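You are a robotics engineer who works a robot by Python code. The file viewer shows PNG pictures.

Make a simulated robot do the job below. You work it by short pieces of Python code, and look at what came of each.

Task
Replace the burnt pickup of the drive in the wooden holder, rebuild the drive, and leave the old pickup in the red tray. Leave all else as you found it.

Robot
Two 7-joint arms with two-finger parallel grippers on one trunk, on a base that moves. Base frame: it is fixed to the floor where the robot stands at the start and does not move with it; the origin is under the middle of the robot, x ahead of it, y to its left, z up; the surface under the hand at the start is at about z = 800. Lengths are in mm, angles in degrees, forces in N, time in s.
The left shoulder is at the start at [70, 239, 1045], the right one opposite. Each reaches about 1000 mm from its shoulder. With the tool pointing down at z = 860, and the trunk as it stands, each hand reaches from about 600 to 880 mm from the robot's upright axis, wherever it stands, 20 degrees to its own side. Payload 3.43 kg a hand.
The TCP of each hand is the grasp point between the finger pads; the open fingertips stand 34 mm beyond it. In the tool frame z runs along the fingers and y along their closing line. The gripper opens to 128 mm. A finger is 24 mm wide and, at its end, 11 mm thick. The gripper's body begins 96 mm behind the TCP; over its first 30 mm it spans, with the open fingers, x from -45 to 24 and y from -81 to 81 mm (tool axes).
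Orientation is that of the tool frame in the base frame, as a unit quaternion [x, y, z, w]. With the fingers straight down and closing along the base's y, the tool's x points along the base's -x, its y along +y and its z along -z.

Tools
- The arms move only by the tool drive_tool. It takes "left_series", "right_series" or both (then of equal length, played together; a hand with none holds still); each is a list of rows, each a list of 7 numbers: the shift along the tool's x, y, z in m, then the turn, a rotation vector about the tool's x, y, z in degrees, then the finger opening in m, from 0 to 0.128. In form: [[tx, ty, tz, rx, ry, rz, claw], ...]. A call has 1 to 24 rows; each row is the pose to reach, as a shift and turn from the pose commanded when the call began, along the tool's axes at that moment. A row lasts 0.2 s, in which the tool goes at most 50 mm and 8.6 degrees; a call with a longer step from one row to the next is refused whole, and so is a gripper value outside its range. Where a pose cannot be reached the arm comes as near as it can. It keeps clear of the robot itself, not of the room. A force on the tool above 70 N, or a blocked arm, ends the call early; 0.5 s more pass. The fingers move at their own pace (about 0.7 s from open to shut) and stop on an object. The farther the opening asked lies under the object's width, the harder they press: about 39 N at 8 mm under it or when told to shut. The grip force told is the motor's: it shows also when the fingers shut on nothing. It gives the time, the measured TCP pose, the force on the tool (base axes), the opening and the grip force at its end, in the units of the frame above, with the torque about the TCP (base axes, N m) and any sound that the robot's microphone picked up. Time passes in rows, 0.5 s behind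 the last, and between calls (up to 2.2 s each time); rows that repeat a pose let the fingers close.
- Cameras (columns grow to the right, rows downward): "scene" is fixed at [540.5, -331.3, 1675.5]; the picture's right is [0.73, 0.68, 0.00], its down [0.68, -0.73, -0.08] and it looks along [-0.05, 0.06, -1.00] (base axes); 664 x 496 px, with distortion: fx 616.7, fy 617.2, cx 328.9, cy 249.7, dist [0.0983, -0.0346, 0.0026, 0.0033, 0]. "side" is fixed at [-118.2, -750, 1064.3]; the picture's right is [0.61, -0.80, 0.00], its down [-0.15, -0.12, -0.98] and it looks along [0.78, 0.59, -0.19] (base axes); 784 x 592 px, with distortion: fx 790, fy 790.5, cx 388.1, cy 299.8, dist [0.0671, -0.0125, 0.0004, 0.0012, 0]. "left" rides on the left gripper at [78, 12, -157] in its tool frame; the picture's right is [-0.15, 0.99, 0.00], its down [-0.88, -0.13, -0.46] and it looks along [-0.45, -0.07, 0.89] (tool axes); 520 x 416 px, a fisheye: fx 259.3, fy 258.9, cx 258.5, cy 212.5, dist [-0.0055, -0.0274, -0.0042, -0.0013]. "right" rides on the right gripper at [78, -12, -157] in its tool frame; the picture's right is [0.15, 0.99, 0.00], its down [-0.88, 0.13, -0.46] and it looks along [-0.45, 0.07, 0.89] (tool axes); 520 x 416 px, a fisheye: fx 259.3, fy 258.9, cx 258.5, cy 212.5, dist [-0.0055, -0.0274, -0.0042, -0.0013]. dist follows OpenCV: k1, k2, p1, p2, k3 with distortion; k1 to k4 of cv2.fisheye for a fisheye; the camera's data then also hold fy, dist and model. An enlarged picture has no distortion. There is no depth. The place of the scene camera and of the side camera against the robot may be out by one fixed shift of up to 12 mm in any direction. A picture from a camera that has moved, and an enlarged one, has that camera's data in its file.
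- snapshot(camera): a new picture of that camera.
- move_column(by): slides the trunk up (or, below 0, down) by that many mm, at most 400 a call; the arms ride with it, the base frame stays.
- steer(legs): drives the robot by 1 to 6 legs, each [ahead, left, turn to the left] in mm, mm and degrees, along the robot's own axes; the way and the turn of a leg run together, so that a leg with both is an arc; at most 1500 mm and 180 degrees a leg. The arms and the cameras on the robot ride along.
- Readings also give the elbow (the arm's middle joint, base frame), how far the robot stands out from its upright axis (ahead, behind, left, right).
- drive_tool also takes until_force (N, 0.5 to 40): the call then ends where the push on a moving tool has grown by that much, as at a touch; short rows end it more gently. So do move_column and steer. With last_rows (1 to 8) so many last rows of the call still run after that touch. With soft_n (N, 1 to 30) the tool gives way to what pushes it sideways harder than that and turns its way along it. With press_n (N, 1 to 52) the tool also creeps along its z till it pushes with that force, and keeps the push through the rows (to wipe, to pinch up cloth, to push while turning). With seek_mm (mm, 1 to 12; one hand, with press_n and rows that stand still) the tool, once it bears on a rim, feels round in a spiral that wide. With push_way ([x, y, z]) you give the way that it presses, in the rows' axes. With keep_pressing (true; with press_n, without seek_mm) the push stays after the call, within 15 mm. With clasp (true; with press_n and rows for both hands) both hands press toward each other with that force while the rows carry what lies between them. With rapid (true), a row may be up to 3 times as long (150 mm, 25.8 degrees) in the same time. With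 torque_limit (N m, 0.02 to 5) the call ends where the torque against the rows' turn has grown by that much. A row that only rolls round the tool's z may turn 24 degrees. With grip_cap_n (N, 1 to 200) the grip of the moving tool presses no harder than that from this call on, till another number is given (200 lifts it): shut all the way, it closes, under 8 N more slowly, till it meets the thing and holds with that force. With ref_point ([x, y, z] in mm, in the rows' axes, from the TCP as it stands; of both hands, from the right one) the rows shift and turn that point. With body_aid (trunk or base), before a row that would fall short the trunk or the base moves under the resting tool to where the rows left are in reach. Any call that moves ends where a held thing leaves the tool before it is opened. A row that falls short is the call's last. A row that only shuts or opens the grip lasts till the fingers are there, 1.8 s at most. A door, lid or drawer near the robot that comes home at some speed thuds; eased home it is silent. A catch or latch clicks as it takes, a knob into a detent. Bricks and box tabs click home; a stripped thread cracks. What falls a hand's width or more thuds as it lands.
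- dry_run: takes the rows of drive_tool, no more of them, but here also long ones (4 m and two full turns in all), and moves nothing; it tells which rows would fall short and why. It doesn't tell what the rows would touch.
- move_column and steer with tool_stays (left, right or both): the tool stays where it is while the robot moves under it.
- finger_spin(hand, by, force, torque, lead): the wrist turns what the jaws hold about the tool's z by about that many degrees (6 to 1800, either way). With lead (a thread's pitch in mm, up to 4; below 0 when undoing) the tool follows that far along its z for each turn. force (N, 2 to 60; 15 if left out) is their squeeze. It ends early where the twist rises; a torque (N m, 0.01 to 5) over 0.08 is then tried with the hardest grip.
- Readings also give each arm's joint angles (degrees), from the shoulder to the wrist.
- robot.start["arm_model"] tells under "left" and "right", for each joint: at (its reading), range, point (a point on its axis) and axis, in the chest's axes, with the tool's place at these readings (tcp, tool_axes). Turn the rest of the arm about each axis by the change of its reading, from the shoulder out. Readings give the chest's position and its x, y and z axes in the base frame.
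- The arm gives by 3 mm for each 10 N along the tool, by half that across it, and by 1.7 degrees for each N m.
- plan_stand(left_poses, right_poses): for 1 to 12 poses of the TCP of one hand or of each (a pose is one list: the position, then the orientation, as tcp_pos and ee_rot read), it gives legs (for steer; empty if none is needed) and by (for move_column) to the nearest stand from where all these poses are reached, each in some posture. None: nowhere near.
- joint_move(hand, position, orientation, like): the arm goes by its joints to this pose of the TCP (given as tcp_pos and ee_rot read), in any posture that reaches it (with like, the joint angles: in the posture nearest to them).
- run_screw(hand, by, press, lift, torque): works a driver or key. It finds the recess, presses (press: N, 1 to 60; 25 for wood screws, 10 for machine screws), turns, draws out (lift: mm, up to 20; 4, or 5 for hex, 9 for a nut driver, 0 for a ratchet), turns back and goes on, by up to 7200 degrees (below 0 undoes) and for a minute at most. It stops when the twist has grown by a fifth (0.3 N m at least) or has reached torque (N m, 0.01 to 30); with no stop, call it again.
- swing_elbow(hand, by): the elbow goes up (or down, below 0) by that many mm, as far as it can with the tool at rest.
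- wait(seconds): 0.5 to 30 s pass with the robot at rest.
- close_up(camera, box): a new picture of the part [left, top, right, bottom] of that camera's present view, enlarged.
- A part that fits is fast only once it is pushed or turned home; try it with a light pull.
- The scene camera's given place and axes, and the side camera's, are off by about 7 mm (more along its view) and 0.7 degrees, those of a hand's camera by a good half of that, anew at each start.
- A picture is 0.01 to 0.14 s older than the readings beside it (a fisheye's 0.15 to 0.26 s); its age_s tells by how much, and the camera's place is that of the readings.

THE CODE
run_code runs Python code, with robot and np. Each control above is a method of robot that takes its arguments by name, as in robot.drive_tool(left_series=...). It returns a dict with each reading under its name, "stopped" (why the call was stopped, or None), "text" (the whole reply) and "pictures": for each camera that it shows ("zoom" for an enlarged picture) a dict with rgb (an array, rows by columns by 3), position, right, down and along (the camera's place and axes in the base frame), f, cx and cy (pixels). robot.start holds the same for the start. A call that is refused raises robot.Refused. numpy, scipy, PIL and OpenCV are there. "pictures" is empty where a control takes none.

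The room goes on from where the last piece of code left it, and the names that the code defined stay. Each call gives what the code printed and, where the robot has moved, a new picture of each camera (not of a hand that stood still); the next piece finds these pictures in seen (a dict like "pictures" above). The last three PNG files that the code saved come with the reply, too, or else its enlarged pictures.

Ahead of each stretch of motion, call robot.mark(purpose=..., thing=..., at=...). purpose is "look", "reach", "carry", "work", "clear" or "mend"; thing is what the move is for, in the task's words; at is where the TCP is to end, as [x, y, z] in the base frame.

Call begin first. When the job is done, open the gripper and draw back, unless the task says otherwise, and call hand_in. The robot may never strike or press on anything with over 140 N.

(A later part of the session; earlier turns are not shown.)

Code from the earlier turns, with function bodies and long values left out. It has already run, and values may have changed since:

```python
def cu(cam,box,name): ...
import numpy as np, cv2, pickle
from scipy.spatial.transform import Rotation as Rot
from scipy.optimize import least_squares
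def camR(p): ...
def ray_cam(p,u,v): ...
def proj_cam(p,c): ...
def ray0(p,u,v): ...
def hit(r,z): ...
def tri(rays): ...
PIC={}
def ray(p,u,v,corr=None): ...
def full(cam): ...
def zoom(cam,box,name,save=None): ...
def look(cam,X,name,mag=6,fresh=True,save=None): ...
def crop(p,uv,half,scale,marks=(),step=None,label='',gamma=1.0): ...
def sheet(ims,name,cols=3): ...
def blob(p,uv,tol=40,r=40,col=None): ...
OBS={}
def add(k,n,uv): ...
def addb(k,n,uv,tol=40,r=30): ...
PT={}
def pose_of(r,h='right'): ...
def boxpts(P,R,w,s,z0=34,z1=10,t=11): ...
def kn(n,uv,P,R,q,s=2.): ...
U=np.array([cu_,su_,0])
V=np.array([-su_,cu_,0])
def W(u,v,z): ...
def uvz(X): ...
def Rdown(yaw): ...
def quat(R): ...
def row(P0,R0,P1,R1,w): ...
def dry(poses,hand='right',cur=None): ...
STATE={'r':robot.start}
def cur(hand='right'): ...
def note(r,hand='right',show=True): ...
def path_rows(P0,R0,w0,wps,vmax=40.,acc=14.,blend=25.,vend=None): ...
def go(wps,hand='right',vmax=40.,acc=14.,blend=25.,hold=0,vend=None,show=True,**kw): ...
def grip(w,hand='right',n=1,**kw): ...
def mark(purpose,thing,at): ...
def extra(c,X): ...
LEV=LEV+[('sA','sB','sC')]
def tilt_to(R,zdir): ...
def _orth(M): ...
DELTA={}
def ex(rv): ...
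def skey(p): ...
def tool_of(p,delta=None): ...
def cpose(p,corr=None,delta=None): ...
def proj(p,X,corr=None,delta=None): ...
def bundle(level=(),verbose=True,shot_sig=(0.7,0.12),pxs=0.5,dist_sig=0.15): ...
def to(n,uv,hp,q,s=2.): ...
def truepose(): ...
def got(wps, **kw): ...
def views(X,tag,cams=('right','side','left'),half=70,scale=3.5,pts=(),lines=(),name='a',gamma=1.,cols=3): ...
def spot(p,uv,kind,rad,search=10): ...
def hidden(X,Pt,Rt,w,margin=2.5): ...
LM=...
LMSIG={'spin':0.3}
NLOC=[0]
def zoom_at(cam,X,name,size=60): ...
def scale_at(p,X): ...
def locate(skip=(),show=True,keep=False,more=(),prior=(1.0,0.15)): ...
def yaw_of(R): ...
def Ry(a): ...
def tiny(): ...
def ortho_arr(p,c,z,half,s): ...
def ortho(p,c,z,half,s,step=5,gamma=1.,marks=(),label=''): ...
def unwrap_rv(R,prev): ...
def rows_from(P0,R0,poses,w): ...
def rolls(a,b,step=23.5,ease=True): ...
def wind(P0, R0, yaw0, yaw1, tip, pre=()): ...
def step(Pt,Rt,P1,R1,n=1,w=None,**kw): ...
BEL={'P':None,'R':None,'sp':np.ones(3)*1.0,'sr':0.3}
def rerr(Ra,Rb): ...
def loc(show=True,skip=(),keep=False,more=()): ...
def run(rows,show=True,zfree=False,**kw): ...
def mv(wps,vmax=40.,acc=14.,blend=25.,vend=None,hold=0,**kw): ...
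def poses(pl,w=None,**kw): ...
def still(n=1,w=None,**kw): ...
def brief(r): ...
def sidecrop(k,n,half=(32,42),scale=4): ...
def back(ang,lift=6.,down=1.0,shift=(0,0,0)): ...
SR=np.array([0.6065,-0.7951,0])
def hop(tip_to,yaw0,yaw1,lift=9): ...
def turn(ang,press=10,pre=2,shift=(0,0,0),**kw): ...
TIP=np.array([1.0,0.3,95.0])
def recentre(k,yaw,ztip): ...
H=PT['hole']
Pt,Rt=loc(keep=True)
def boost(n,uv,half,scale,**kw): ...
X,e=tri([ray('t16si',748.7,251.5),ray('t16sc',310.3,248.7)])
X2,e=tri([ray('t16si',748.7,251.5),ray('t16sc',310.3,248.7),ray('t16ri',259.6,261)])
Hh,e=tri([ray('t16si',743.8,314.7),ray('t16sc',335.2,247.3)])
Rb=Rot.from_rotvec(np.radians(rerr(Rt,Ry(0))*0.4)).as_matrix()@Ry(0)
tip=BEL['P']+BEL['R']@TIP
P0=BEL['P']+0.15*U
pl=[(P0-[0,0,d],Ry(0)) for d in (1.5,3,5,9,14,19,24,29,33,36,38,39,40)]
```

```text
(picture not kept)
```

```python
OBS['spin']={k:v for k,v in OBS['spin'].items() if not k.startswith('L')}
bundle(LEV+[('w1','w2','w3')],verbose=1,shot_sig=(1.0,0.15))
for k in PT: print(k,uvz(PT[k]),end='; ')
def circ(c,r): t=np.linspace(0,2*np.pi,40); return np.c_[c[0]+r*np.cos(t),c[1]+r*np.sin(t)]
sheet([ortho('s0a',(0,0),819.5,18,12,marks=[circ((0,0),11.8),circ((0,0),13.2)]),ortho('d0a',(0,0),819.5,18,12,marks=[circ((0,0),11.8)]),ortho('d0a',(0,0),820.3,18,12,marks=[circ((0,0),11.8)])],'a')
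sheet([ortho('s0a',(25,0),818.6,(56,42),7,step=10),ortho('d0a',(25,0),818.6,(56,42),7,step=10)],'b')
```

```text
scene [ 2.11  0.48  2.17 -0.87  0.37  0.6 ] +- [2.19 1.97 0.93 0.13 0.14 0.08]
side [-0.51  4.11  8.19 -0.04  0.22 -0.15] +- [1.07 0.86 0.8  0.06 0.09 0.05]
left [-1.07 -3.48 -0.49  0.08 -0.28  0.08] +- [0.72 0.72 0.49 0.19 0.18 0.11]
right [ 5.43 -0.98 -0.61  0.06  0.33 -0.3 ] +- [0.38 0.44 0.34 0.12 0.09 0.08]
right [ 435.  -367.3 1074. ] [ 0.64  0.68 -0.12 -0.07  0.    0.59] +- [0.49 0.49 0.47 0.15 0.14 0.08]
right [ 341.8 -375.3 1075.4] [-0.7  -1.16  0.55 -0.01 -0.03 -0.06] +- [0.52 0.45 0.68 0.12 0.14 0.08]
right [ 401.2 -626.7 1099. ] [ 0.11 -1.68 -1.9  -0.08  0.1   0.03] +- [0.53 0.49 0.66 0.11 0.14 0.07]
right [ 451.5 -423.7 1076.9] [ 1.25 -1.45  0.01  0.08  0.03 -0.52] +- [0.52 0.55 0.56 0.15 0.15 0.09]
right [ 231.1 -482.6 1103.5] [ 0.56  0.51  0.6  -0.06 -0.11 -0.  ] +- [0.49 0.52 0.47 0.09 0.11 0.08]
left [ 436.3  -83.6 1155.2] [ 0.4   1.05  0.63  0.05 -0.02 -0.03] +- [0.69 0.64 0.57 0.13 0.14 0.11]
right [ 397.7 -625.2 1140.8] [ 0.16  0.09  0.48 -0.   -0.02 -0.05] +- [0.5  0.48 0.48 0.09 0.1  0.07]
right [ 397.6 -629.2 1050.8] [ 0.27  0.62 -0.66  0.12  0.08  0.02] +- [0.47 0.47 0.51 0.1  0.1  0.07]
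rms (sigmas) 0.6457245904844333
spin [ -0.6    0.39 822.22]; pinR [ 21.44 -68.42 807.33]; pinL [ 21.4   69.35 807.27]; p1 [  83.55 -211.11  811.61]; p2 [  83.58 -239.08  811.59]; p3 [  83.57 -267.03  811.6 ]; peg1 [-26.52 128.27 811.81]; peg2 [-26.57 158.23 811.79]; peg3 [-26.58 188.24 811.8 ]; cv1 [  96.52 -164.14  809.68]; cv2 [  96.59 -126.36  809.49]; cv3 [ 166.04 -126.41  809.59]; cv4 [ 166.02 -164.21  809.63]; lf1 [ 18.75 132.43 809.71]; lf2 [ 18.51 168.33 809.56]; sA [-14.55 -24.6  819.49]; sB [-14.6   25.35 819.52]; sC [ 65.3   25.37 819.47]; hole [ 146.12 -271.24  838.66]; cap [ 144.42 -272.55  932.68]; w1 [ 16.06  40.54 810.28]; w2 [ 50.28  44.33 810.29]; w3 [ 48.62  51.54 810.27];
at 253 s; pictures: a.png, b.png
```

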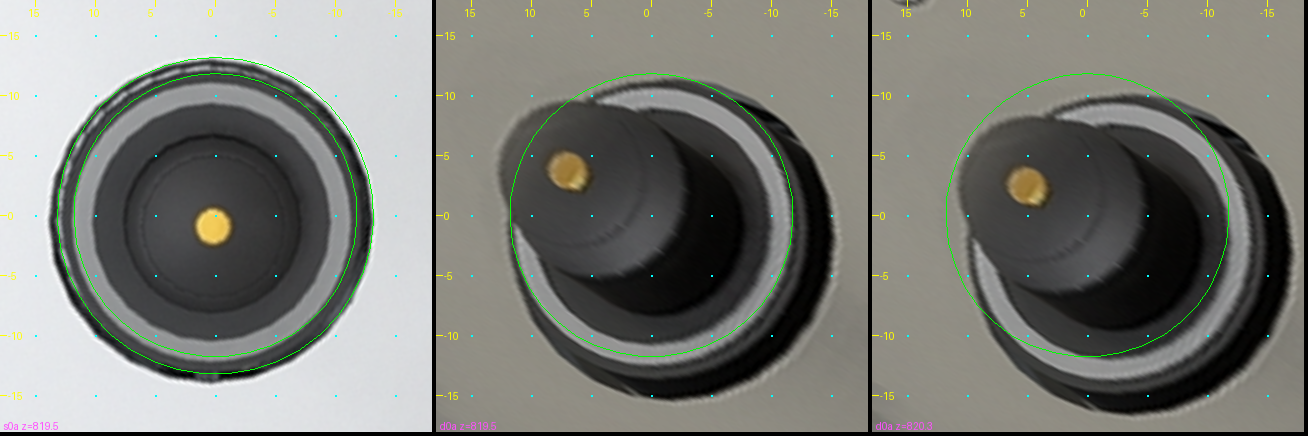

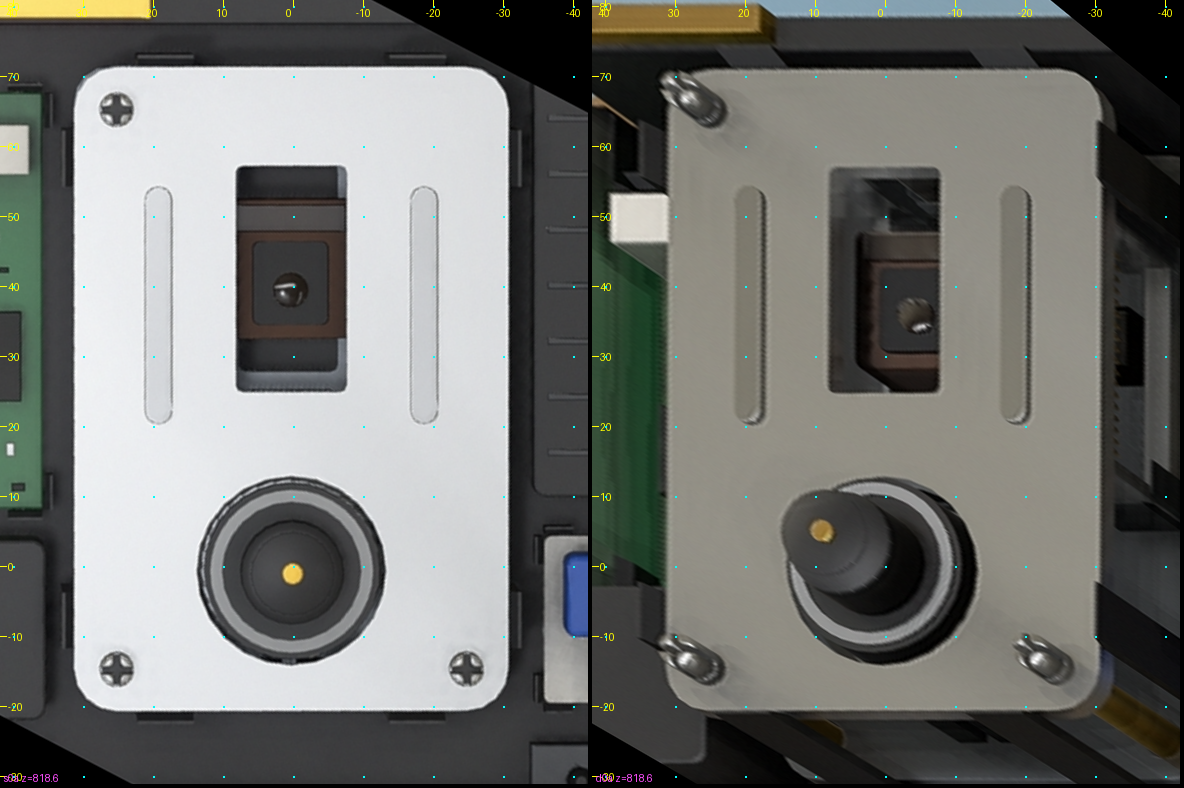

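```python
ORG=np.array([*PT['spin'][:2],0.]); LMSIG['spin']=0.6
mark('clear','screwdriver',BEL['P']*[1,1,0]+[0,0,985])
BEL.update(sp=np.array([1,1,2.]))
Pt,Rt=loc()
r=still(3,w=30)
P0=BEL['P']
mark('reach','near right screw of the cover',PT['sA']+[0,0,34])
hov=np.r_[PT['sA'][:2],828+34]
r=mv([(np.r_[P0[:2],995],None,30),(hov+[0,0,70],Ry(57),14),(hov,Ry(57),13)],blend=[25,50],hold=1,vmax=45)
Pt,Rt=loc()
def fb(Pt,Rt,w=None,z1=26):
    w=(STATE['r']['right_grip_width'] if w is None else w)+1
    return [boxpts(Pt,Rt,w,1,z1=z1,t=10.5),boxpts(Pt,Rt,w,-1,z1=z1,t=10.5)]
views(PT['sA']+[0,0,5],'t18',cams=('right','side'),pts=[PT['sA']+[0,0,1.7]],lines=fb(Pt,Rt),half=(130,110),scale=3,gamma=.7)
```

```text
located [ 148.38 -271.29  896.26] lean(u,v) [-0.04 -0.03] yaw -0.02 delta [ 0.77  0.9  -0.32  0.01 -0.08 -0.03] pinR:0.08 p1:0.08 p2:0.11 p3:0.13 hole:1.38
  vs belief [-0.02  1.11 -0.94] [-0.03  0.04 -0.02]
t254.0 P [ 480.9 -643.7  896.8] uvz [ 148.04 -272.27  896.8 ] rot(u,v,z) [-0.02  0.11 -0.15] w 30.1 gf 0.2 F [-0.4, 0.5, -0.4] T [-0.01, 0.07, 0.0] | stop: None ["right joints allow a turn about the tool's z of: [320.0, -20.0]"]
t257.2 P [ 415.5 -358.3  863. ] uvz [-11.59 -26.81 863.  ] rot(u,v,z) [-0.12 -0.02 56.75] w 13.0 gf 0.2 F [0.5, 1.3, 0.1] T [0.03, 0.03, -0.01] | stop: None ["right joints allow a turn about the tool's z of: [340.0, -10.0]"]
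  located [-11.01 -25.86 863.47] lean(u,v) [ 0.05 -0.11] yaw 56.83 delta [-0.13 -0.62 -1.34  0.04 -0.12 -0.09] pinR:0.04 spin:0.77
  vs belief [ 2.93 -0.86  1.47] [-0.11 -0.05 -0.17]
at 257 s; pictures: scene, right, side, a.png
```

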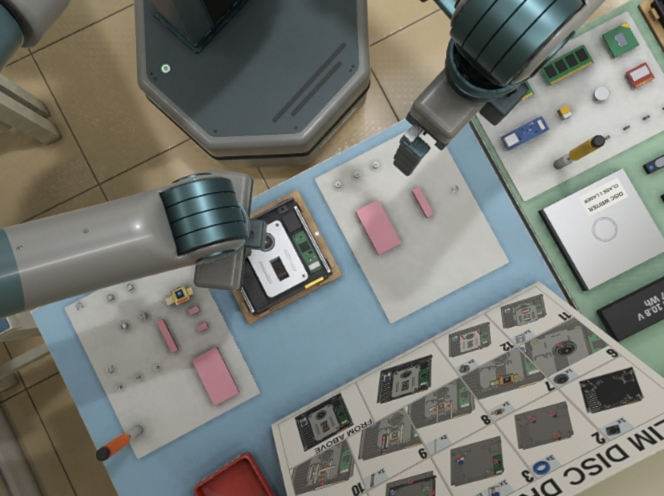

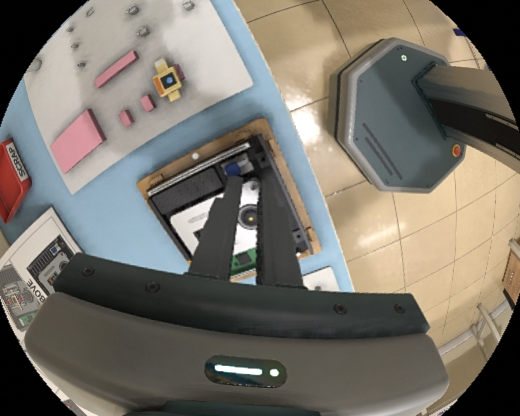

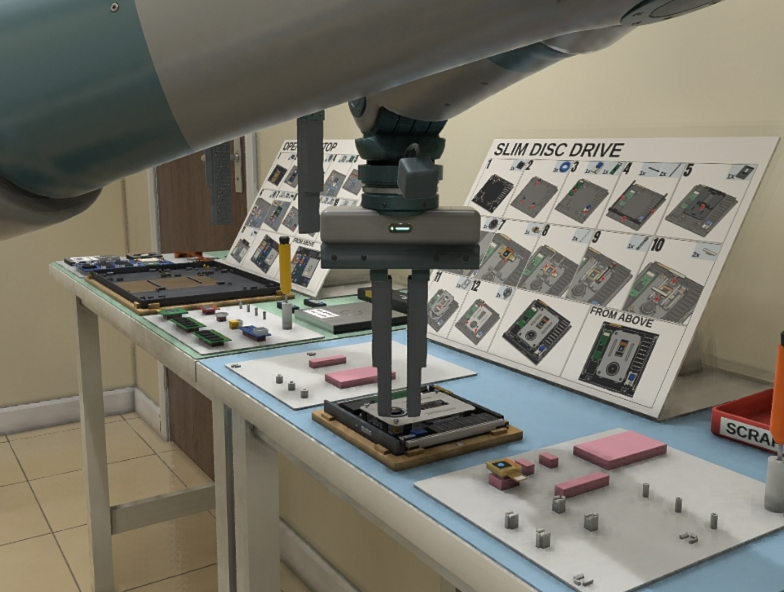

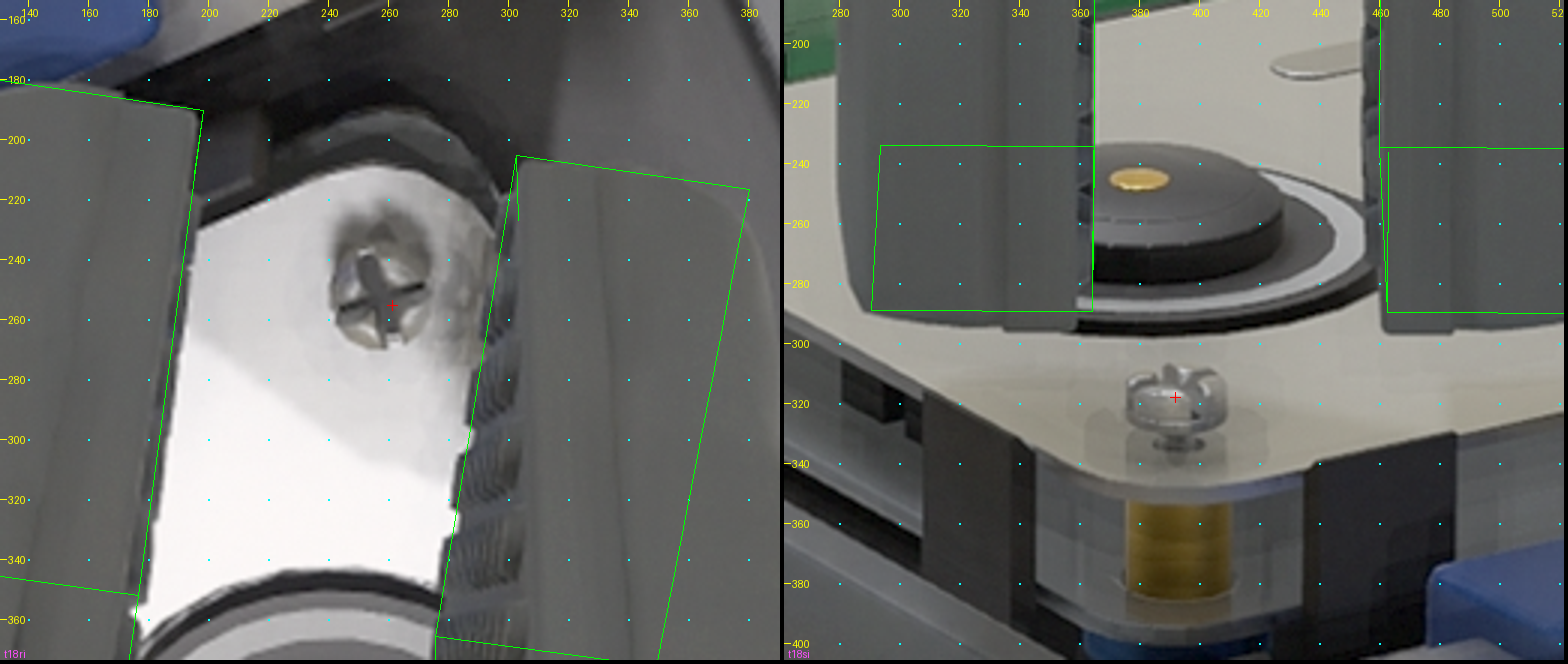

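```python
zoom('scene',[395,170,505.7,253],'s0i')
sheet([ortho('s0b',(55,-145),809.6,(50,55),7,step=10),ortho('s0a',(30,0),811,(62,70),5.5,step=10)],'a',2)
```

```text
at 257 s; pictures: a.png
```

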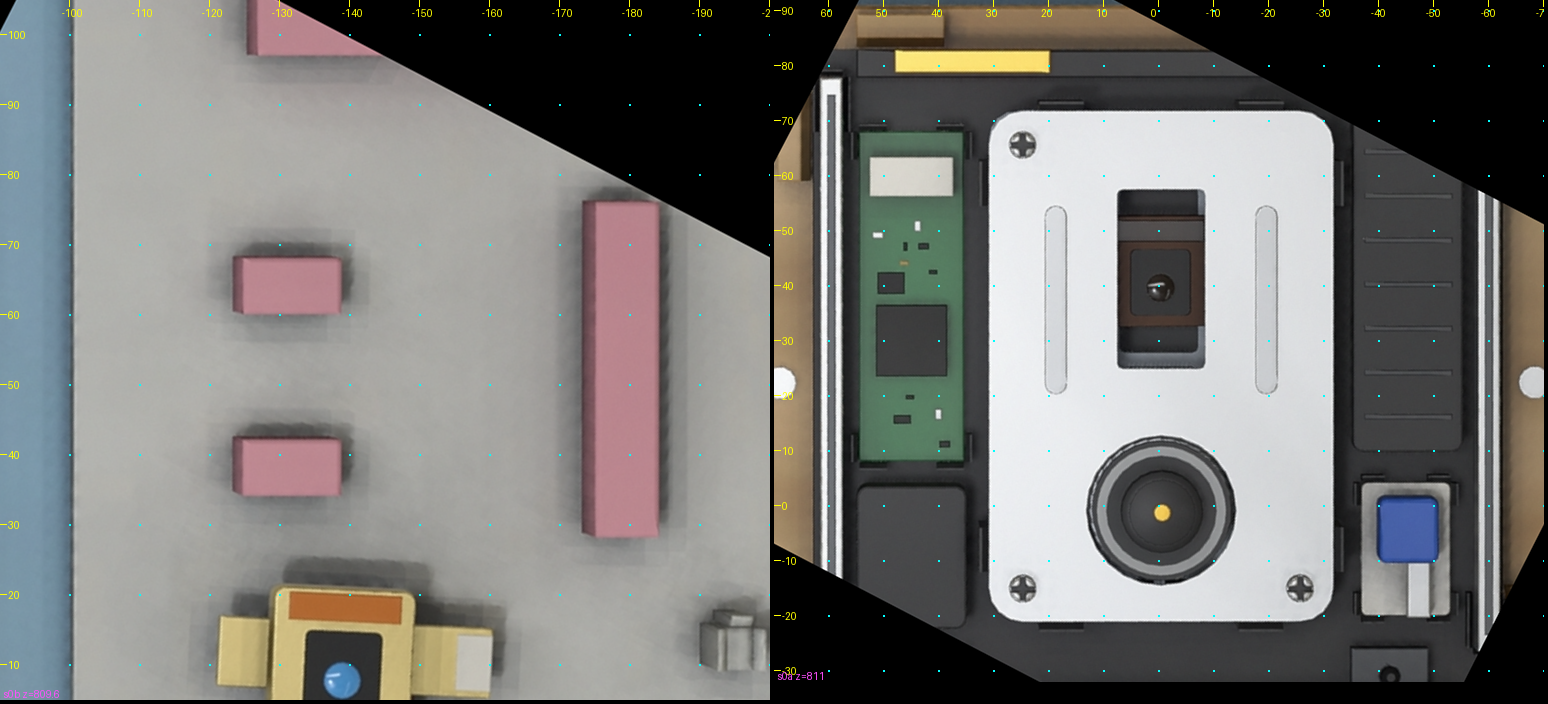

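```python
lib10=r'''
def feat(a,kind):
    a=a.astype(np.float32)
    if kind=='pink':
        m=np.clip(((a[...,0]-a[...,1])/(a[...,0]+8)-0.06)/0.12,0,1); return a[...,0]*m
    if kind=='white': return a.min(2)
    if kind=='gold': return np.clip(a[...,0]-a[...,2],0,255)
def rect_find(p,c,z,size,kind='pink',search=3.,s=8):
    hu,hv=size[0]/2,size[1]/2; half=(hu+search+1.5,hv+search+1.5)
    a,Hu,Hv=ortho_arr(p,c,z,half,s); f=feat(a,kind)
    nu,nv=f.shape; uu=Hu-(np.arange(nu)+.5)/s; vv=Hv-(np.arange(nv)+.5)/s
    gu=np.gradient(cv2.GaussianBlur(f,(0,0),1.3),axis=0)*s; gv=np.gradient(cv2.GaussianBlur(f,(0,0),1.3),axis=1)*s
    du=dv=0.; t=np.arange(-search,search,.02)
    for it in range(3):
        pu=gu[:,np.abs(vv-dv)<max(hv-(2.5 if it==0 else .8),1)].mean(1); pv=gv[np.abs(uu-du)<max(hu-(2.5 if it==0 else .8),1)].mean(0)
        iu=lambda x:np.interp(-x,-uu,pu); iv=lambda x:np.interp(-x,-vv,pv)
        sc=lambda a,b:np.sqrt(np.clip(a,0,None)*np.clip(b,0,None))*.6+(a+b)*.35
        du=t[np.argmax(sc(iu(t+hu),-iu(t-hu)))]; dv=t[np.argmax(sc(iv(t+hv),-iv(t-hv)))]
    ins=f[np.abs(uu-du)<hu-.6][:,np.abs(vv-dv)<hv-.6]; lev=np.median(ins)
    q=np.array([iu(du+hu),-iu(du-hu),iv(dv+hv),-iv(dv-hv)])/max(lev,1)
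    ok=lev>60 and (np.abs(ins-lev)<0.25*lev).mean()>0.93 and q.min()>0.08 and max(abs(du),abs(dv))<search-.1
    return np.array([c[0]+du,c[1]+dv]),ok,q
RECT={}
def locate(skip=(),show=True,keep=False,more=(),prior=(1.0,0.15)):
    f=full('right'); key=skey(f); DELTA.pop(key,None); w=STATE['r']['right_grip_width']
    got_=[]; NLOC[0]+=1
    def res(d):
        dl={key:d}
        return np.concatenate([(proj(n,X,None,dl)-c)/s/LMSIG.get(k,0.12) for k,n,c,s,X in got_]+[m(*tool_of(f,dl)) for m in more]+[d/np.array([prior[0]]*3+[prior[1]]*3)])
    def solve(): DELTA[key]=least_squares(res,DELTA.get(key,np.zeros(6)),loss='soft_l1',f_scale=2.).x
    solve(); Pt,Rt=tool_of(f)
    def infield(X):
        o,Rc=cpose(f); c=Rc.T@(X-o)
        if c[2]/np.linalg.norm(c)<0.6: return False
        u,v=proj(f,X); return 12<u<508 and 12<v<400
    for k,(kind,rad) in LM.items():
        X=PT[k]
        if k in skip or not infield(X) or hidden(X,Pt,Rt,w,1.5+rad): continue
        n='L%d%s'%(NLOC[0],k); p=zoom_at('right',X,n,36); s=scale_at(p,X); uv=proj(p,X)
        if not(25<uv[0]<495 and 25<uv[1]<495): continue
        c,a=spot(p,uv,kind,rad*s,3.2*s)
        if 0.75<a/(rad*s)<1.3: got_.append((k,n,c,s,X))
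        elif show>1: print('rejected',k,a/s)
    solve(); Pt,Rt=tool_of(f)
    for k,(size,kind) in RECT.items():
        X=PT[k]; cs=[X+a*U*(size[0]/2+1)+b*V*(size[1]/2+1) for a in(-1,0,1) for b in(-1,0,1)]
        if k in skip or not all(infield(x) for x in cs) or any(hidden(x,Pt,Rt,w,1.5) for x in cs): continue
        q=proj(f,np.array(cs)); n='L%d%s'%(NLOC[0],k); p=zoom_at('right',X,n,max(np.ptp(q,axis=0).max()+22,36))
        c,ok,qq=rect_find(p,uvz(X),X[2],size,kind)
        if ok: got_.append((k,n,proj(p,W(*c,X[2])),scale_at(p,X),X))
        elif show>1: print('rejected',k,c-uvz(X)[:2],qq)
    solve(); Pt,Rt=tool_of(f)
    if keep:
        for k,n,c,s,X in got_:
            if k!='spin': add(k,n,c)
    if show:
        zt=Rt[:,2]
        print('  located',uvz(Pt),'lean(u,v)',np.degrees([zt@U,zt@V]),'yaw %.2f'%yaw_of(Rt),'delta',DELTA[key],' '.join('%s:%.2f'%(k,np.linalg.norm(proj(n,X)-c)/s) for k,n,c,s,X in got_))
    if not keep:
        for k,n,c,s,X in got_: PIC.pop(n,None)
    return Pt,Rt
'''
open('lib10.py','w').write(lib10); exec(lib10)
cands={'f1':((38.3,-131.9),(8.2,14.0),['s0b','d0b','r0d','r1d']),'f2':((64.2,-131.9),(8.2,14.0),['s0b','d0b','r0d','r1d']),
 'f3':((52.2,-179.7),(47.9,8.8),['s0b','r0c','r1d']),'f4':((131.8,-145.7),(69.6,37.9),['s0d','r1d','r2c','d0c'])}
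for k,(c,size,pics) in cands.items():
    for n in pics:
        cc,ok,q=rect_find(n,c,809.6,size); print(k,n,cc,ok,q)
        if ok and n[0]!='d': add(k,n,proj(n,W(*cc,809.6)))
    cc,ok,q=rect_find(pics[0],c,809.6,size); PT[k]=W(*cc,809.6); RECT[k]=(size,'pink')
for n,c,size in [('s0g',(54,150),(70,36)),('s0g',(60,207),(42,11))]:
    print(n,rect_find(n,c,809.6,size,search=6))
ortho('s0g',(55,175),809.6,(50,55),5,step=10).save('a.png')
```

```text
f1 s0b [  38.18 -131.84] True [0.88 1.74 0.44 1.35]
f1 d0b [  38.24 -131.46] True [1.66 0.46 1.87 0.53]
f1 r0d [  38.36 -131.46] True [1.57 0.56 1.74 0.66]
f1 r1d [  38.06 -131.7 ] True [0.87 1.68 1.62 0.62]
f2 s0b [  64.2  -131.84] True [1.01 1.7  0.47 1.36]
f2 d0b [  64.14 -131.48] True [1.63 0.29 1.81 0.44]
f2 r0d [  64.4  -131.34] True [1.54 0.43 1.79 0.6 ]
f2 r1d [  64.  -131.6] True [1.22 1.58 1.66 0.57]
f3 s0b [  52.16 -179.7 ] True [0.85 1.73 0.37 1.08]
f3 r0c [  52.38 -179.52] True [1.42 0.41 1.46 0.62]
f3 r1d [  52.14 -179.52] True [1.18 1.53 1.49 0.47]
f4 s0d [ 131.84 -145.88] True [0.36 1.6  0.44 1.06]
f4 r1d [ 132.12 -145.38] True [0.98 0.26 1.43 0.5 ]
f4 r2c [ 132.24 -145.4 ] True [1.18 0.22 1.7  0.43]
f4 d0c [ 131.86 -145.62] True [1.65 0.29 1.74 0.35]
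s0g (array([ 53.94, 150.18]), np.True_, array([1.05, 1.57, 1.7 , 0.68]))
s0g (array([ 58.82, 212.44]), np.False_, array([ 0.  ,  0.99,  0.38, -0.  ]))
at 257 s; pictures: a.png
```

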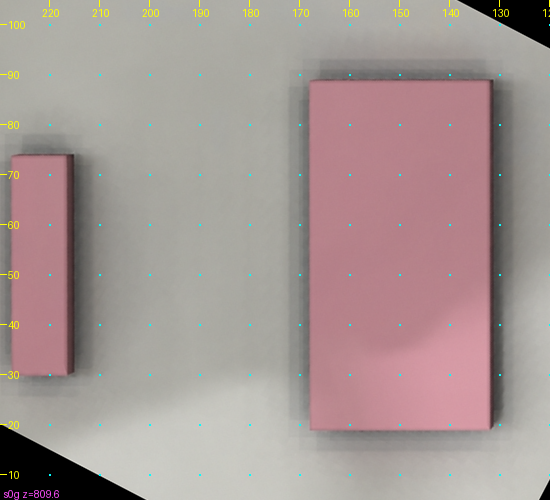

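```python
for k,c in dict(f1=(38.2,-131.6),f2=(64.2,-131.55),f3=(52.25,-179.55),f4=(132.05,-145.5),f5=(53.94,150.18)).items():
    PT[k]=W(*c,809.65); LMSIG[k]=0.2; OBS.pop(k,None)
RECT['f5']=((70,36),'pink')
c1,ok1,_=rect_find('s0a',(59.8,44.9),813,(7,15),'white'); c2,ok2,_=rect_find('l0a',(59.8,44.9),813,(7,15),'white',search=4)
X,e=tri([ray('s0a',*proj('s0a',W(*c1,813))),ray('l0a',*proj('l0a',W(*c2,813)))]); print(ok1,ok2,uvz(X),e)
PT['con']=X; RECT['con']=((7,15),'white'); LMSIG['con']=0.25
def sideobs(n,items,sig=1.5):
    return lambda P,R:np.concatenate([(proj(n,P+R@np.array(q,float))-np.array(uv))/sig for q,uv in items])
BEL['sp']=np.ones(3)*3
Pt,Rt=loc(show=2)
BEL['sp']=np.ones(3)*3
Pt2,Rt2=loc(more=[sideobs('t18si',[((12,-7.4,34),(461,297)),((12,7.4,34),(359,296))])])
print(proj('t18si',Pt+Rt@[12,7.4,34]),proj('t18si',Pt+Rt@[12,-7.4,34]))
print(proj('t18si',Pt2+Rt2@[12,7.4,34]),proj('t18si',Pt2+Rt2@[12,-7.4,34]))
X,e=tri([ray('t18ri',256.3,251.5),ray('t18si',392.3,318.5)]); print(uvz(X),e)
tiny()
```

```text
True True [ 60.01  44.97 813.49] [0.014186037735560266, 0.014186037735451176]
  located [-11.73 -26.11 865.61] lean(u,v) [ 0.11 -0.19] yaw 56.79 delta [ 0.49 -0.16 -3.48  0.13 -0.1  -0.05] pinR:0.04 spin:0.37 f1:0.04 f2:0.05 f3:0.01 f4:0.14
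  vs belief [-0.72 -0.25  2.14] [-0.07 -0.06 -0.04]
  located [-11.63 -25.77 863.23] lean(u,v) [ 0.46 -0.64] yaw 56.80 delta [ 0.14 -0.06 -1.11  0.67  0.09 -0.06] pinR:0.40 spin:1.03 f1:0.13 f2:0.34 f3:0.22 f4:0.32
  vs belief [ 0.11  0.34 -2.37] [-0.45 -0.34  0.01]
[358.65 276.6 ] [462.7  276.89]
[360.19 292.12] [464.13 291.48]
[-14.21 -26.09 821.46] [0.34472498860165224, 0.3447249886015301]
at 257 s; pictures: t.png
```

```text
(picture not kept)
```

```python
def spin_px():
    f=full('right'); p=zoom('right',[220,170,280,230],'tmp'); c,a=spot(p,(255,415),'gold',10,60); return f['age_s'],f['position'],c
print(spin_px(),spin_px())
r=note(robot.wait(seconds=0.5))
print(spin_px())
BEL['sp']=np.ones(3)*3
Pt,Rt=loc(show=2)
views(PT['sA']+[0,0,5],'t19',cams=('right','side'),pts=[PT['sA']+[0,0,1.7]],lines=fb(Pt,Rt),half=(100,70),scale=3,gamma=.7)
```

```text
(0.195, array([ 360.2, -412.8, 1019.4]), array([268.91, 404.66])) (0.195, array([ 360.2, -412.8, 1019.4]), array([268.91, 404.68]))
t257.7 P [ 415.5 -358.2  863. ] uvz [-11.63 -26.72 863.  ] rot(u,v,z) [-0.12 -0.02 56.75] w 13.0 gf 0.0 F [-0.5, -0.6, 0.5] T [0.04, -0.01, 0.06] | stop: None []
(0.205, array([ 360.3, -412.8, 1019.4]), array([265.98, 415.53]))
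rejected f4 [ 1.44 -0.24] [ 1.25 -0.    0.44  0.69]
  located [-11.94 -25.51 861.88] lean(u,v) [ 0.34 -0.46] yaw 56.76 delta [ 0.22  0.34  0.28  0.5   0.02 -0.03] pinR:0.03 spin:0.31 f1:0.09 f2:0.07 f3:0.27
  vs belief [-0.31  0.27 -1.35] [ 0.18  0.12 -0.04]
at 258 s; pictures: scene, side, a.png
```

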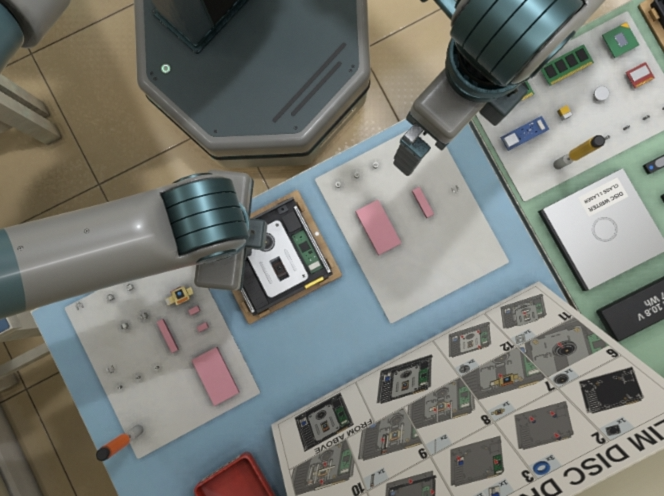

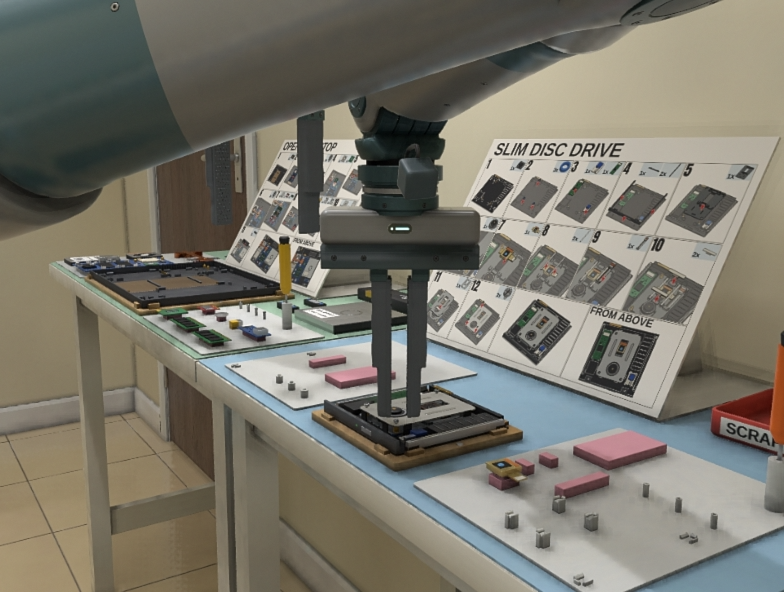

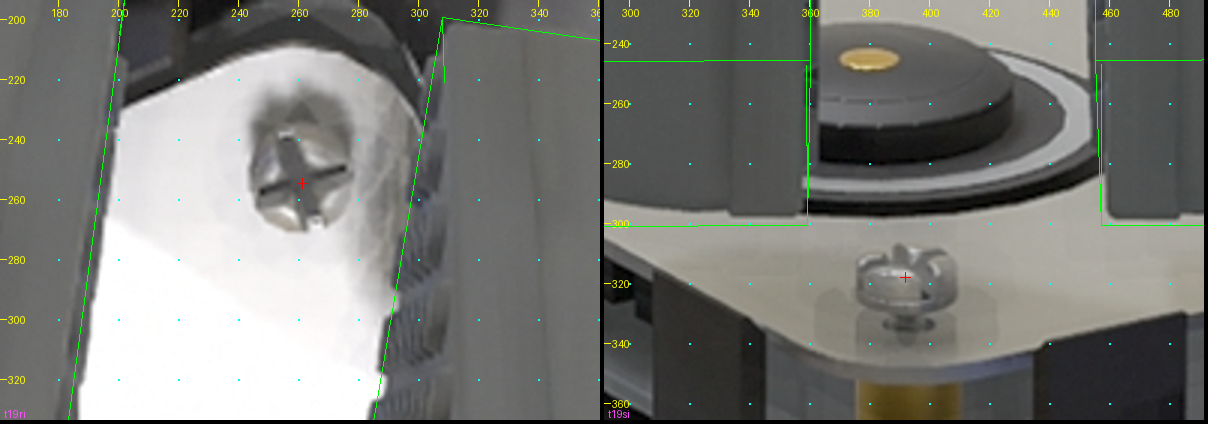

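```python
BEL.update(R=Ry(56.8),sr=0.15,sp=np.ones(3)*3)
Pt,Rt=loc(more=[sideobs('t19si',[((12,-7.4,34),(459.5,298.3)),((12,7.4,34),(357.7,298))])])
X,e=tri([ray('t19ri',260.2,253.3),ray('t19si',392.3,318.5)]); print(uvz(X),e, uvz(hit(ray('t19ri',260.2,253.3),821.4)))
SA=hit(ray('t19ri',260.2,253.3),821.4)
ZF=819.45
r=poses([(np.r_[SA[:2],825+34],Ry(57)),(np.r_[SA[:2],821.5+34],Ry(57))]+[(np.r_[SA[:2],ZF+34],Ry(57))]*3,w=11)
Pt,Rt=loc()
views(PT['sA']+[0,0,2],'t20',cams=('right','side'),pts=[SA],lines=fb(Pt,Rt),half=(100,70),scale=3,gamma=.7)
```

```text
located [-11.84 -25.9  862.5 ] lean(u,v) [ 0.12 -0.21] yaw 56.84 delta [ 0.49  0.04 -0.34  0.18 -0.07 -0.11] pinR:0.08 spin:0.36 f1:0.06 f2:0.13 f3:0.16 f4:0.04
  vs belief [ 0.1  -0.4   0.62] [-0.21 -0.12  0.04]
[-13.89 -25.18 821.13] [0.10999521064943747, 0.10999521064950242] [-13.85 -25.34 821.4 ]
t258.8 P [ 413.2 -355.1  855. ] uvz [-14.85 -24.6  855.  ] rot(u,v,z) [ 0.    0.   56.75] w 11.0 gf 0.0 F [0.5, 1.6, -0.1] T [0.02, -0.01, 0.01] | stop: None ["right joints allow a turn about the tool's z of: [330.0, -10.0]"]
  located [-13.69 -25.07 854.46] lean(u,v) [ 0.03 -0.06] yaw 56.89 delta [-0.38  0.76  0.19  0.09 -0.23 -0.14] pinR:0.14 spin:0.23 f1:0.04 f2:0.09 f3:0.10 f4:0.11
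  vs belief [0.17 0.27 1.01] [-0.06 -0.03 -0.11]
at 259 s; pictures: scene, right, side, a.png
```

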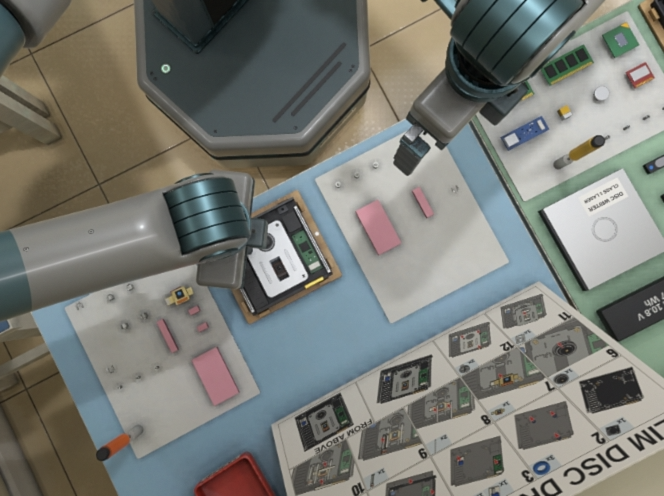

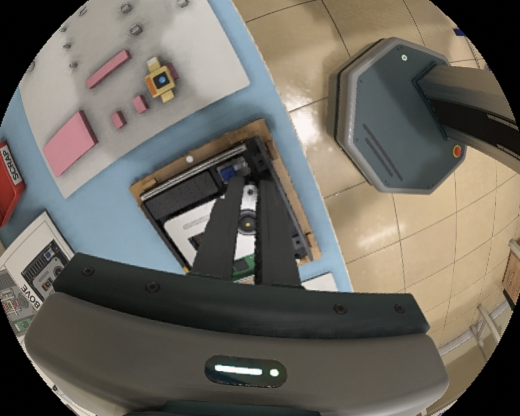

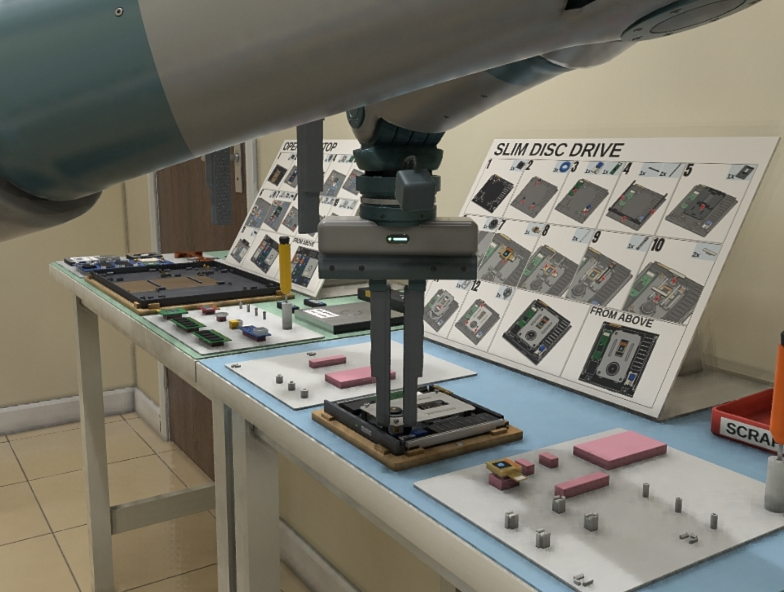

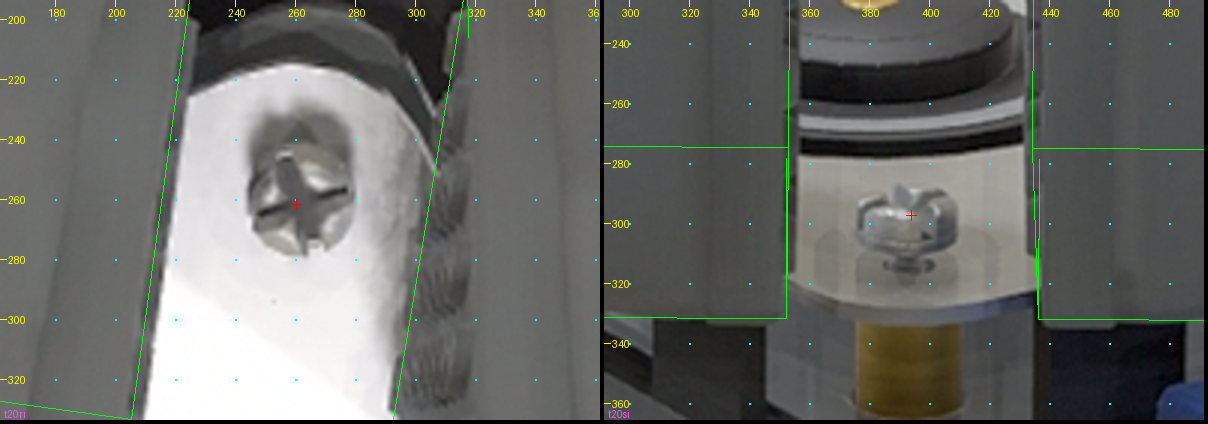

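```python
BEL['P'][2]=854.05
P1=BEL['P']-0.25*SR-[0,0,0.7]
rows=rows_from(BEL['P'],BEL['R'],[(P1,BEL['R'])]*2,11)+rows_from(BEL['P'],BEL['R'],[(P1,BEL['R'])]*5,0)
r=run(rows,grip_cap_n=14)
Pt,Rt=loc()
views(PT['sA']+[0,0,2],'t21',cams=('right','side'),pts=[SA],lines=fb(Pt,Rt),half=(60,60),scale=4,gamma=.7)
```

```text
t260.8 P [ 414.4 -354.4  853.9] uvz [-13.97 -23.53 853.9 ] rot(u,v,z) [-0.04  0.24 56.71] w 4.3 gf 16.4 F [-0.6, 0.8, 3.3] T [0.0, 0.03, 0.0] | stop: None ["right joints allow a turn about the tool's z of: [330.0, -10.0]"]
  located [-13.73 -24.39 854.1 ] lean(u,v) [ 0.02 -0.1 ] yaw 56.86 delta [ 1.17 -0.84 -0.32  0.19 -0.11 -0.18] pinR:0.15 f1:0.06 f2:0.15 f3:0.12 f4:0.05
  vs belief [0.16 0.55 0.75] [-0.04  0.02 -0.03]
at 261 s; pictures: scene, right, side, a.png
```

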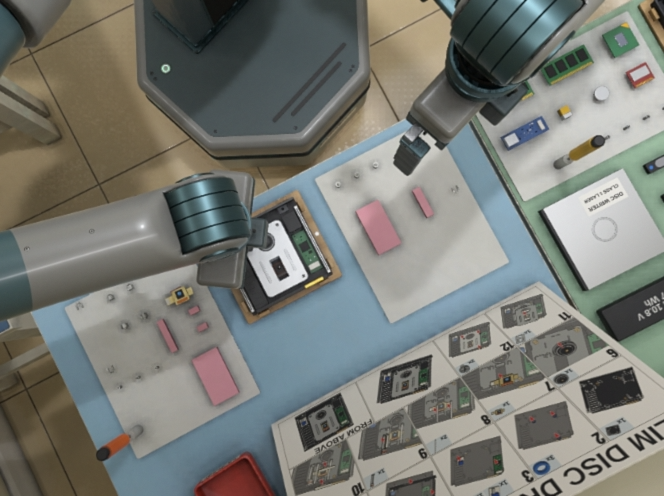

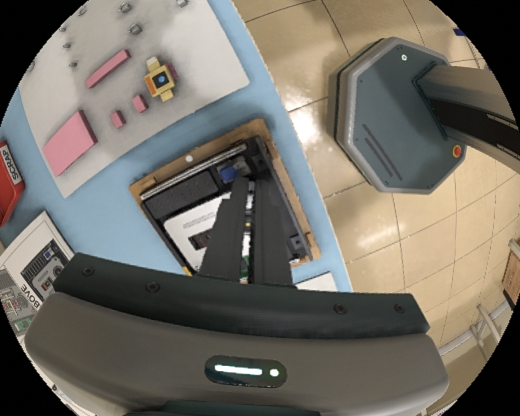

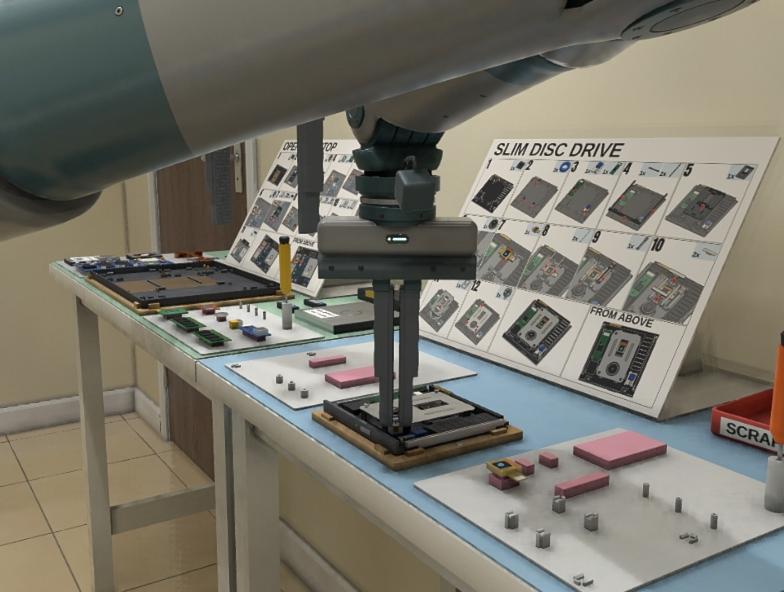

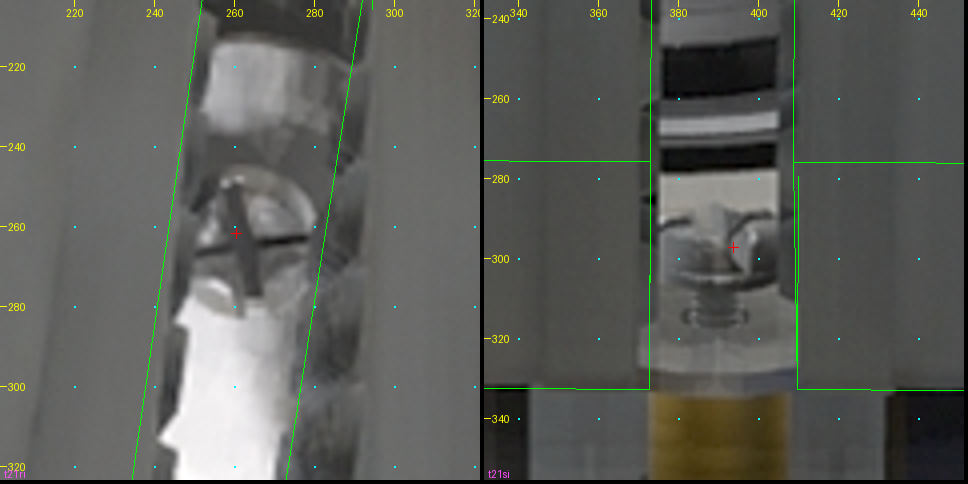

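```python
mark('carry','near right screw to its post',PT['p1']+[0,0,34])
P0=BEL['P']-[0,0,.8]; BEL['P']=P0
r=poses([(P0+[0,0,d],BEL['R']) for d in (1.5,3.5,7,11,13,13,13)],until_force=7)
Pt,Rt=loc()
hd=Pt+Rt@[0,0,32.7]
views(hd,'t22',cams=('right','side'),pts=[hd],lines=fb(Pt,Rt),half=(50,60),scale=5,gamma=.7)
```

```text
t262.4 P [ 412.6 -354.6  864.9] uvz [-15.59 -24.34 864.9 ] rot(u,v,z) [-0.04  0.24 56.71] w 4.3 gf 16.7 F [0.3, 1.6, 0.4] T [-0.02, 0.0, 0.0] | stop: None ["right joints allow a turn about the tool's z of: [340.0, -10.0]"]
  located [-14.32 -23.85 865.93] lean(u,v) [-0.08 -0.07] yaw 56.82 delta [-0.17  0.16 -0.43  0.06 -0.06 -0.08] pinR:0.07 f1:0.04 f2:0.09 f3:0.06 f4:0.08
  vs belief [-0.59  0.53 -0.37] [ 0.03  0.09 -0.04]
at 262 s; pictures: scene, right, side, a.png
```

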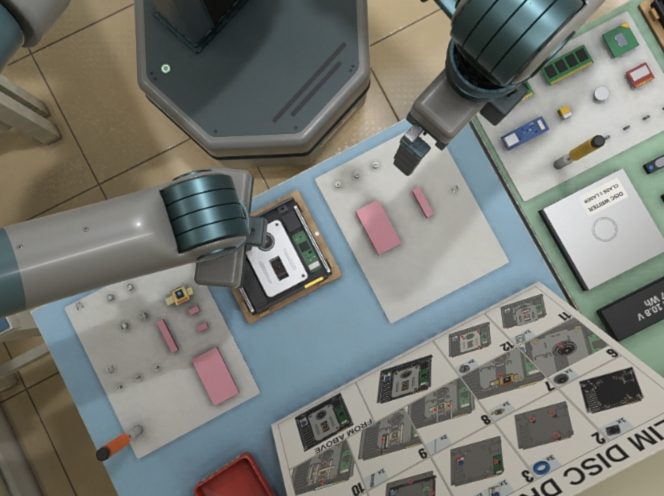

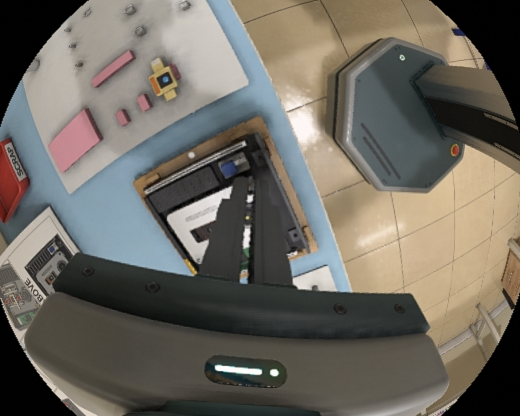

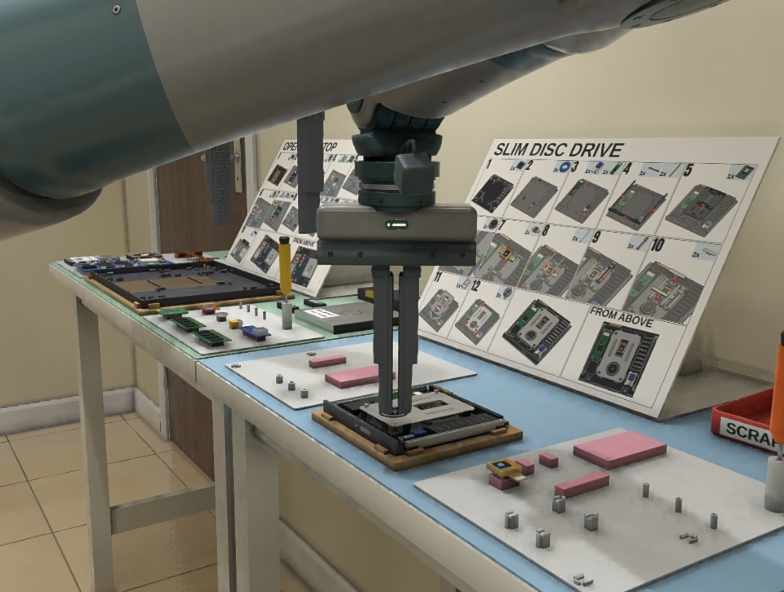

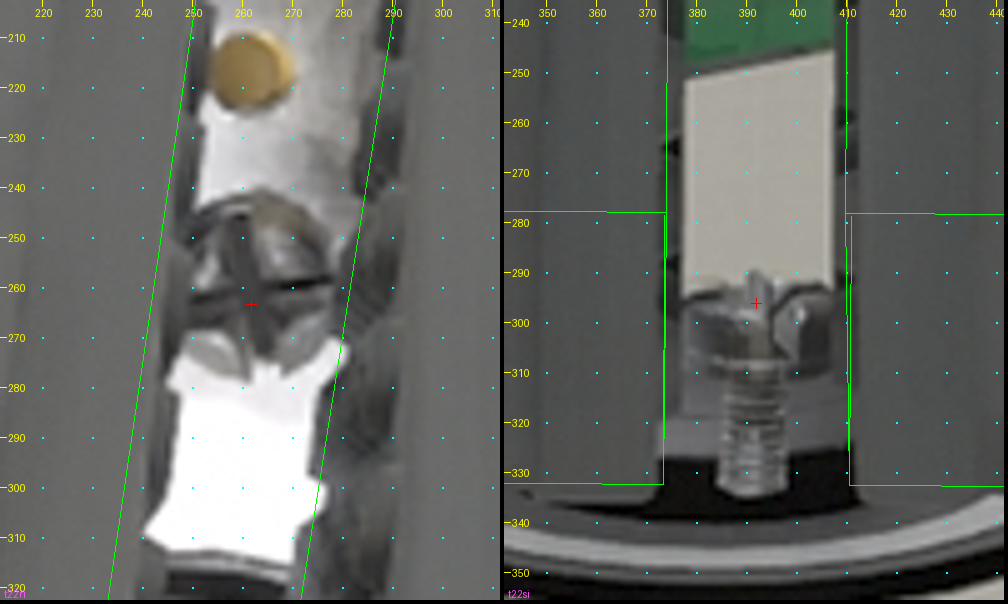

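```python
SCR=np.array([0.5,0,38.0])
def hover_post(k,yaw,h=4.):
    P0=BEL['P']; tg=PT[k]+[0,0,h]-Ry(yaw)@SCR
    r=mv([(np.r_[P0[:2],880],None,0),(np.r_[tg[:2],874],Ry(yaw),0),(tg,Ry(yaw),0)],blend=[14,18],hold=3,vend=3)
    Pt,Rt=loc(skip=(k,'hole')); tp=Pt+Rt@SCR; print('tip',uvz(tp),'post',uvz(PT[k]))
    return Pt,Rt,tp
Pt,Rt,tp=hover_post('p1',38.4)
views(PT['p1']+[0,0,4],'t23',cams=('right','side'),pts=[tp,PT['p1'],Pt+Rt@[SCR[0],SCR[1],33]],half=(40,55),scale=5,gamma=.7)
```

```text
t265.2 P [ 439.5 -540.   871.7] uvz [  73.48 -189.16  871.7 ] rot(u,v,z) [ 0.04 -0.23 40.17] w 4.3 gf 16.5 F [0.5, 0.0, -0.9] T [-0.01, -0.03, 0.01] | stop: None ['right hand out of reach, approached as far as the arm can: row 7 (row 7: joint 1, 7 at its end (1 is at the shoulder); short by 19.0 mm and 1.0 degrees)', "right joints allow a turn about the tool's z of: [340.0, 0.0]"]
  located [  73.03 -188.41  871.18] lean(u,v) [0.02 0.03] yaw 40.21 delta [ 0.13  0.27 -0.24  0.13 -0.03 -0.02] pinR:0.11 p2:0.04 p3:0.04 spin:0.82 f1:0.07
  vs belief [-11.52  22.79  17.57] [ 0.03 -0.02  1.81]
tip [  72.66 -188.71  833.18] post [  84.15 -211.51  811.61]
at 265 s; pictures: scene, right, side, a.png
```

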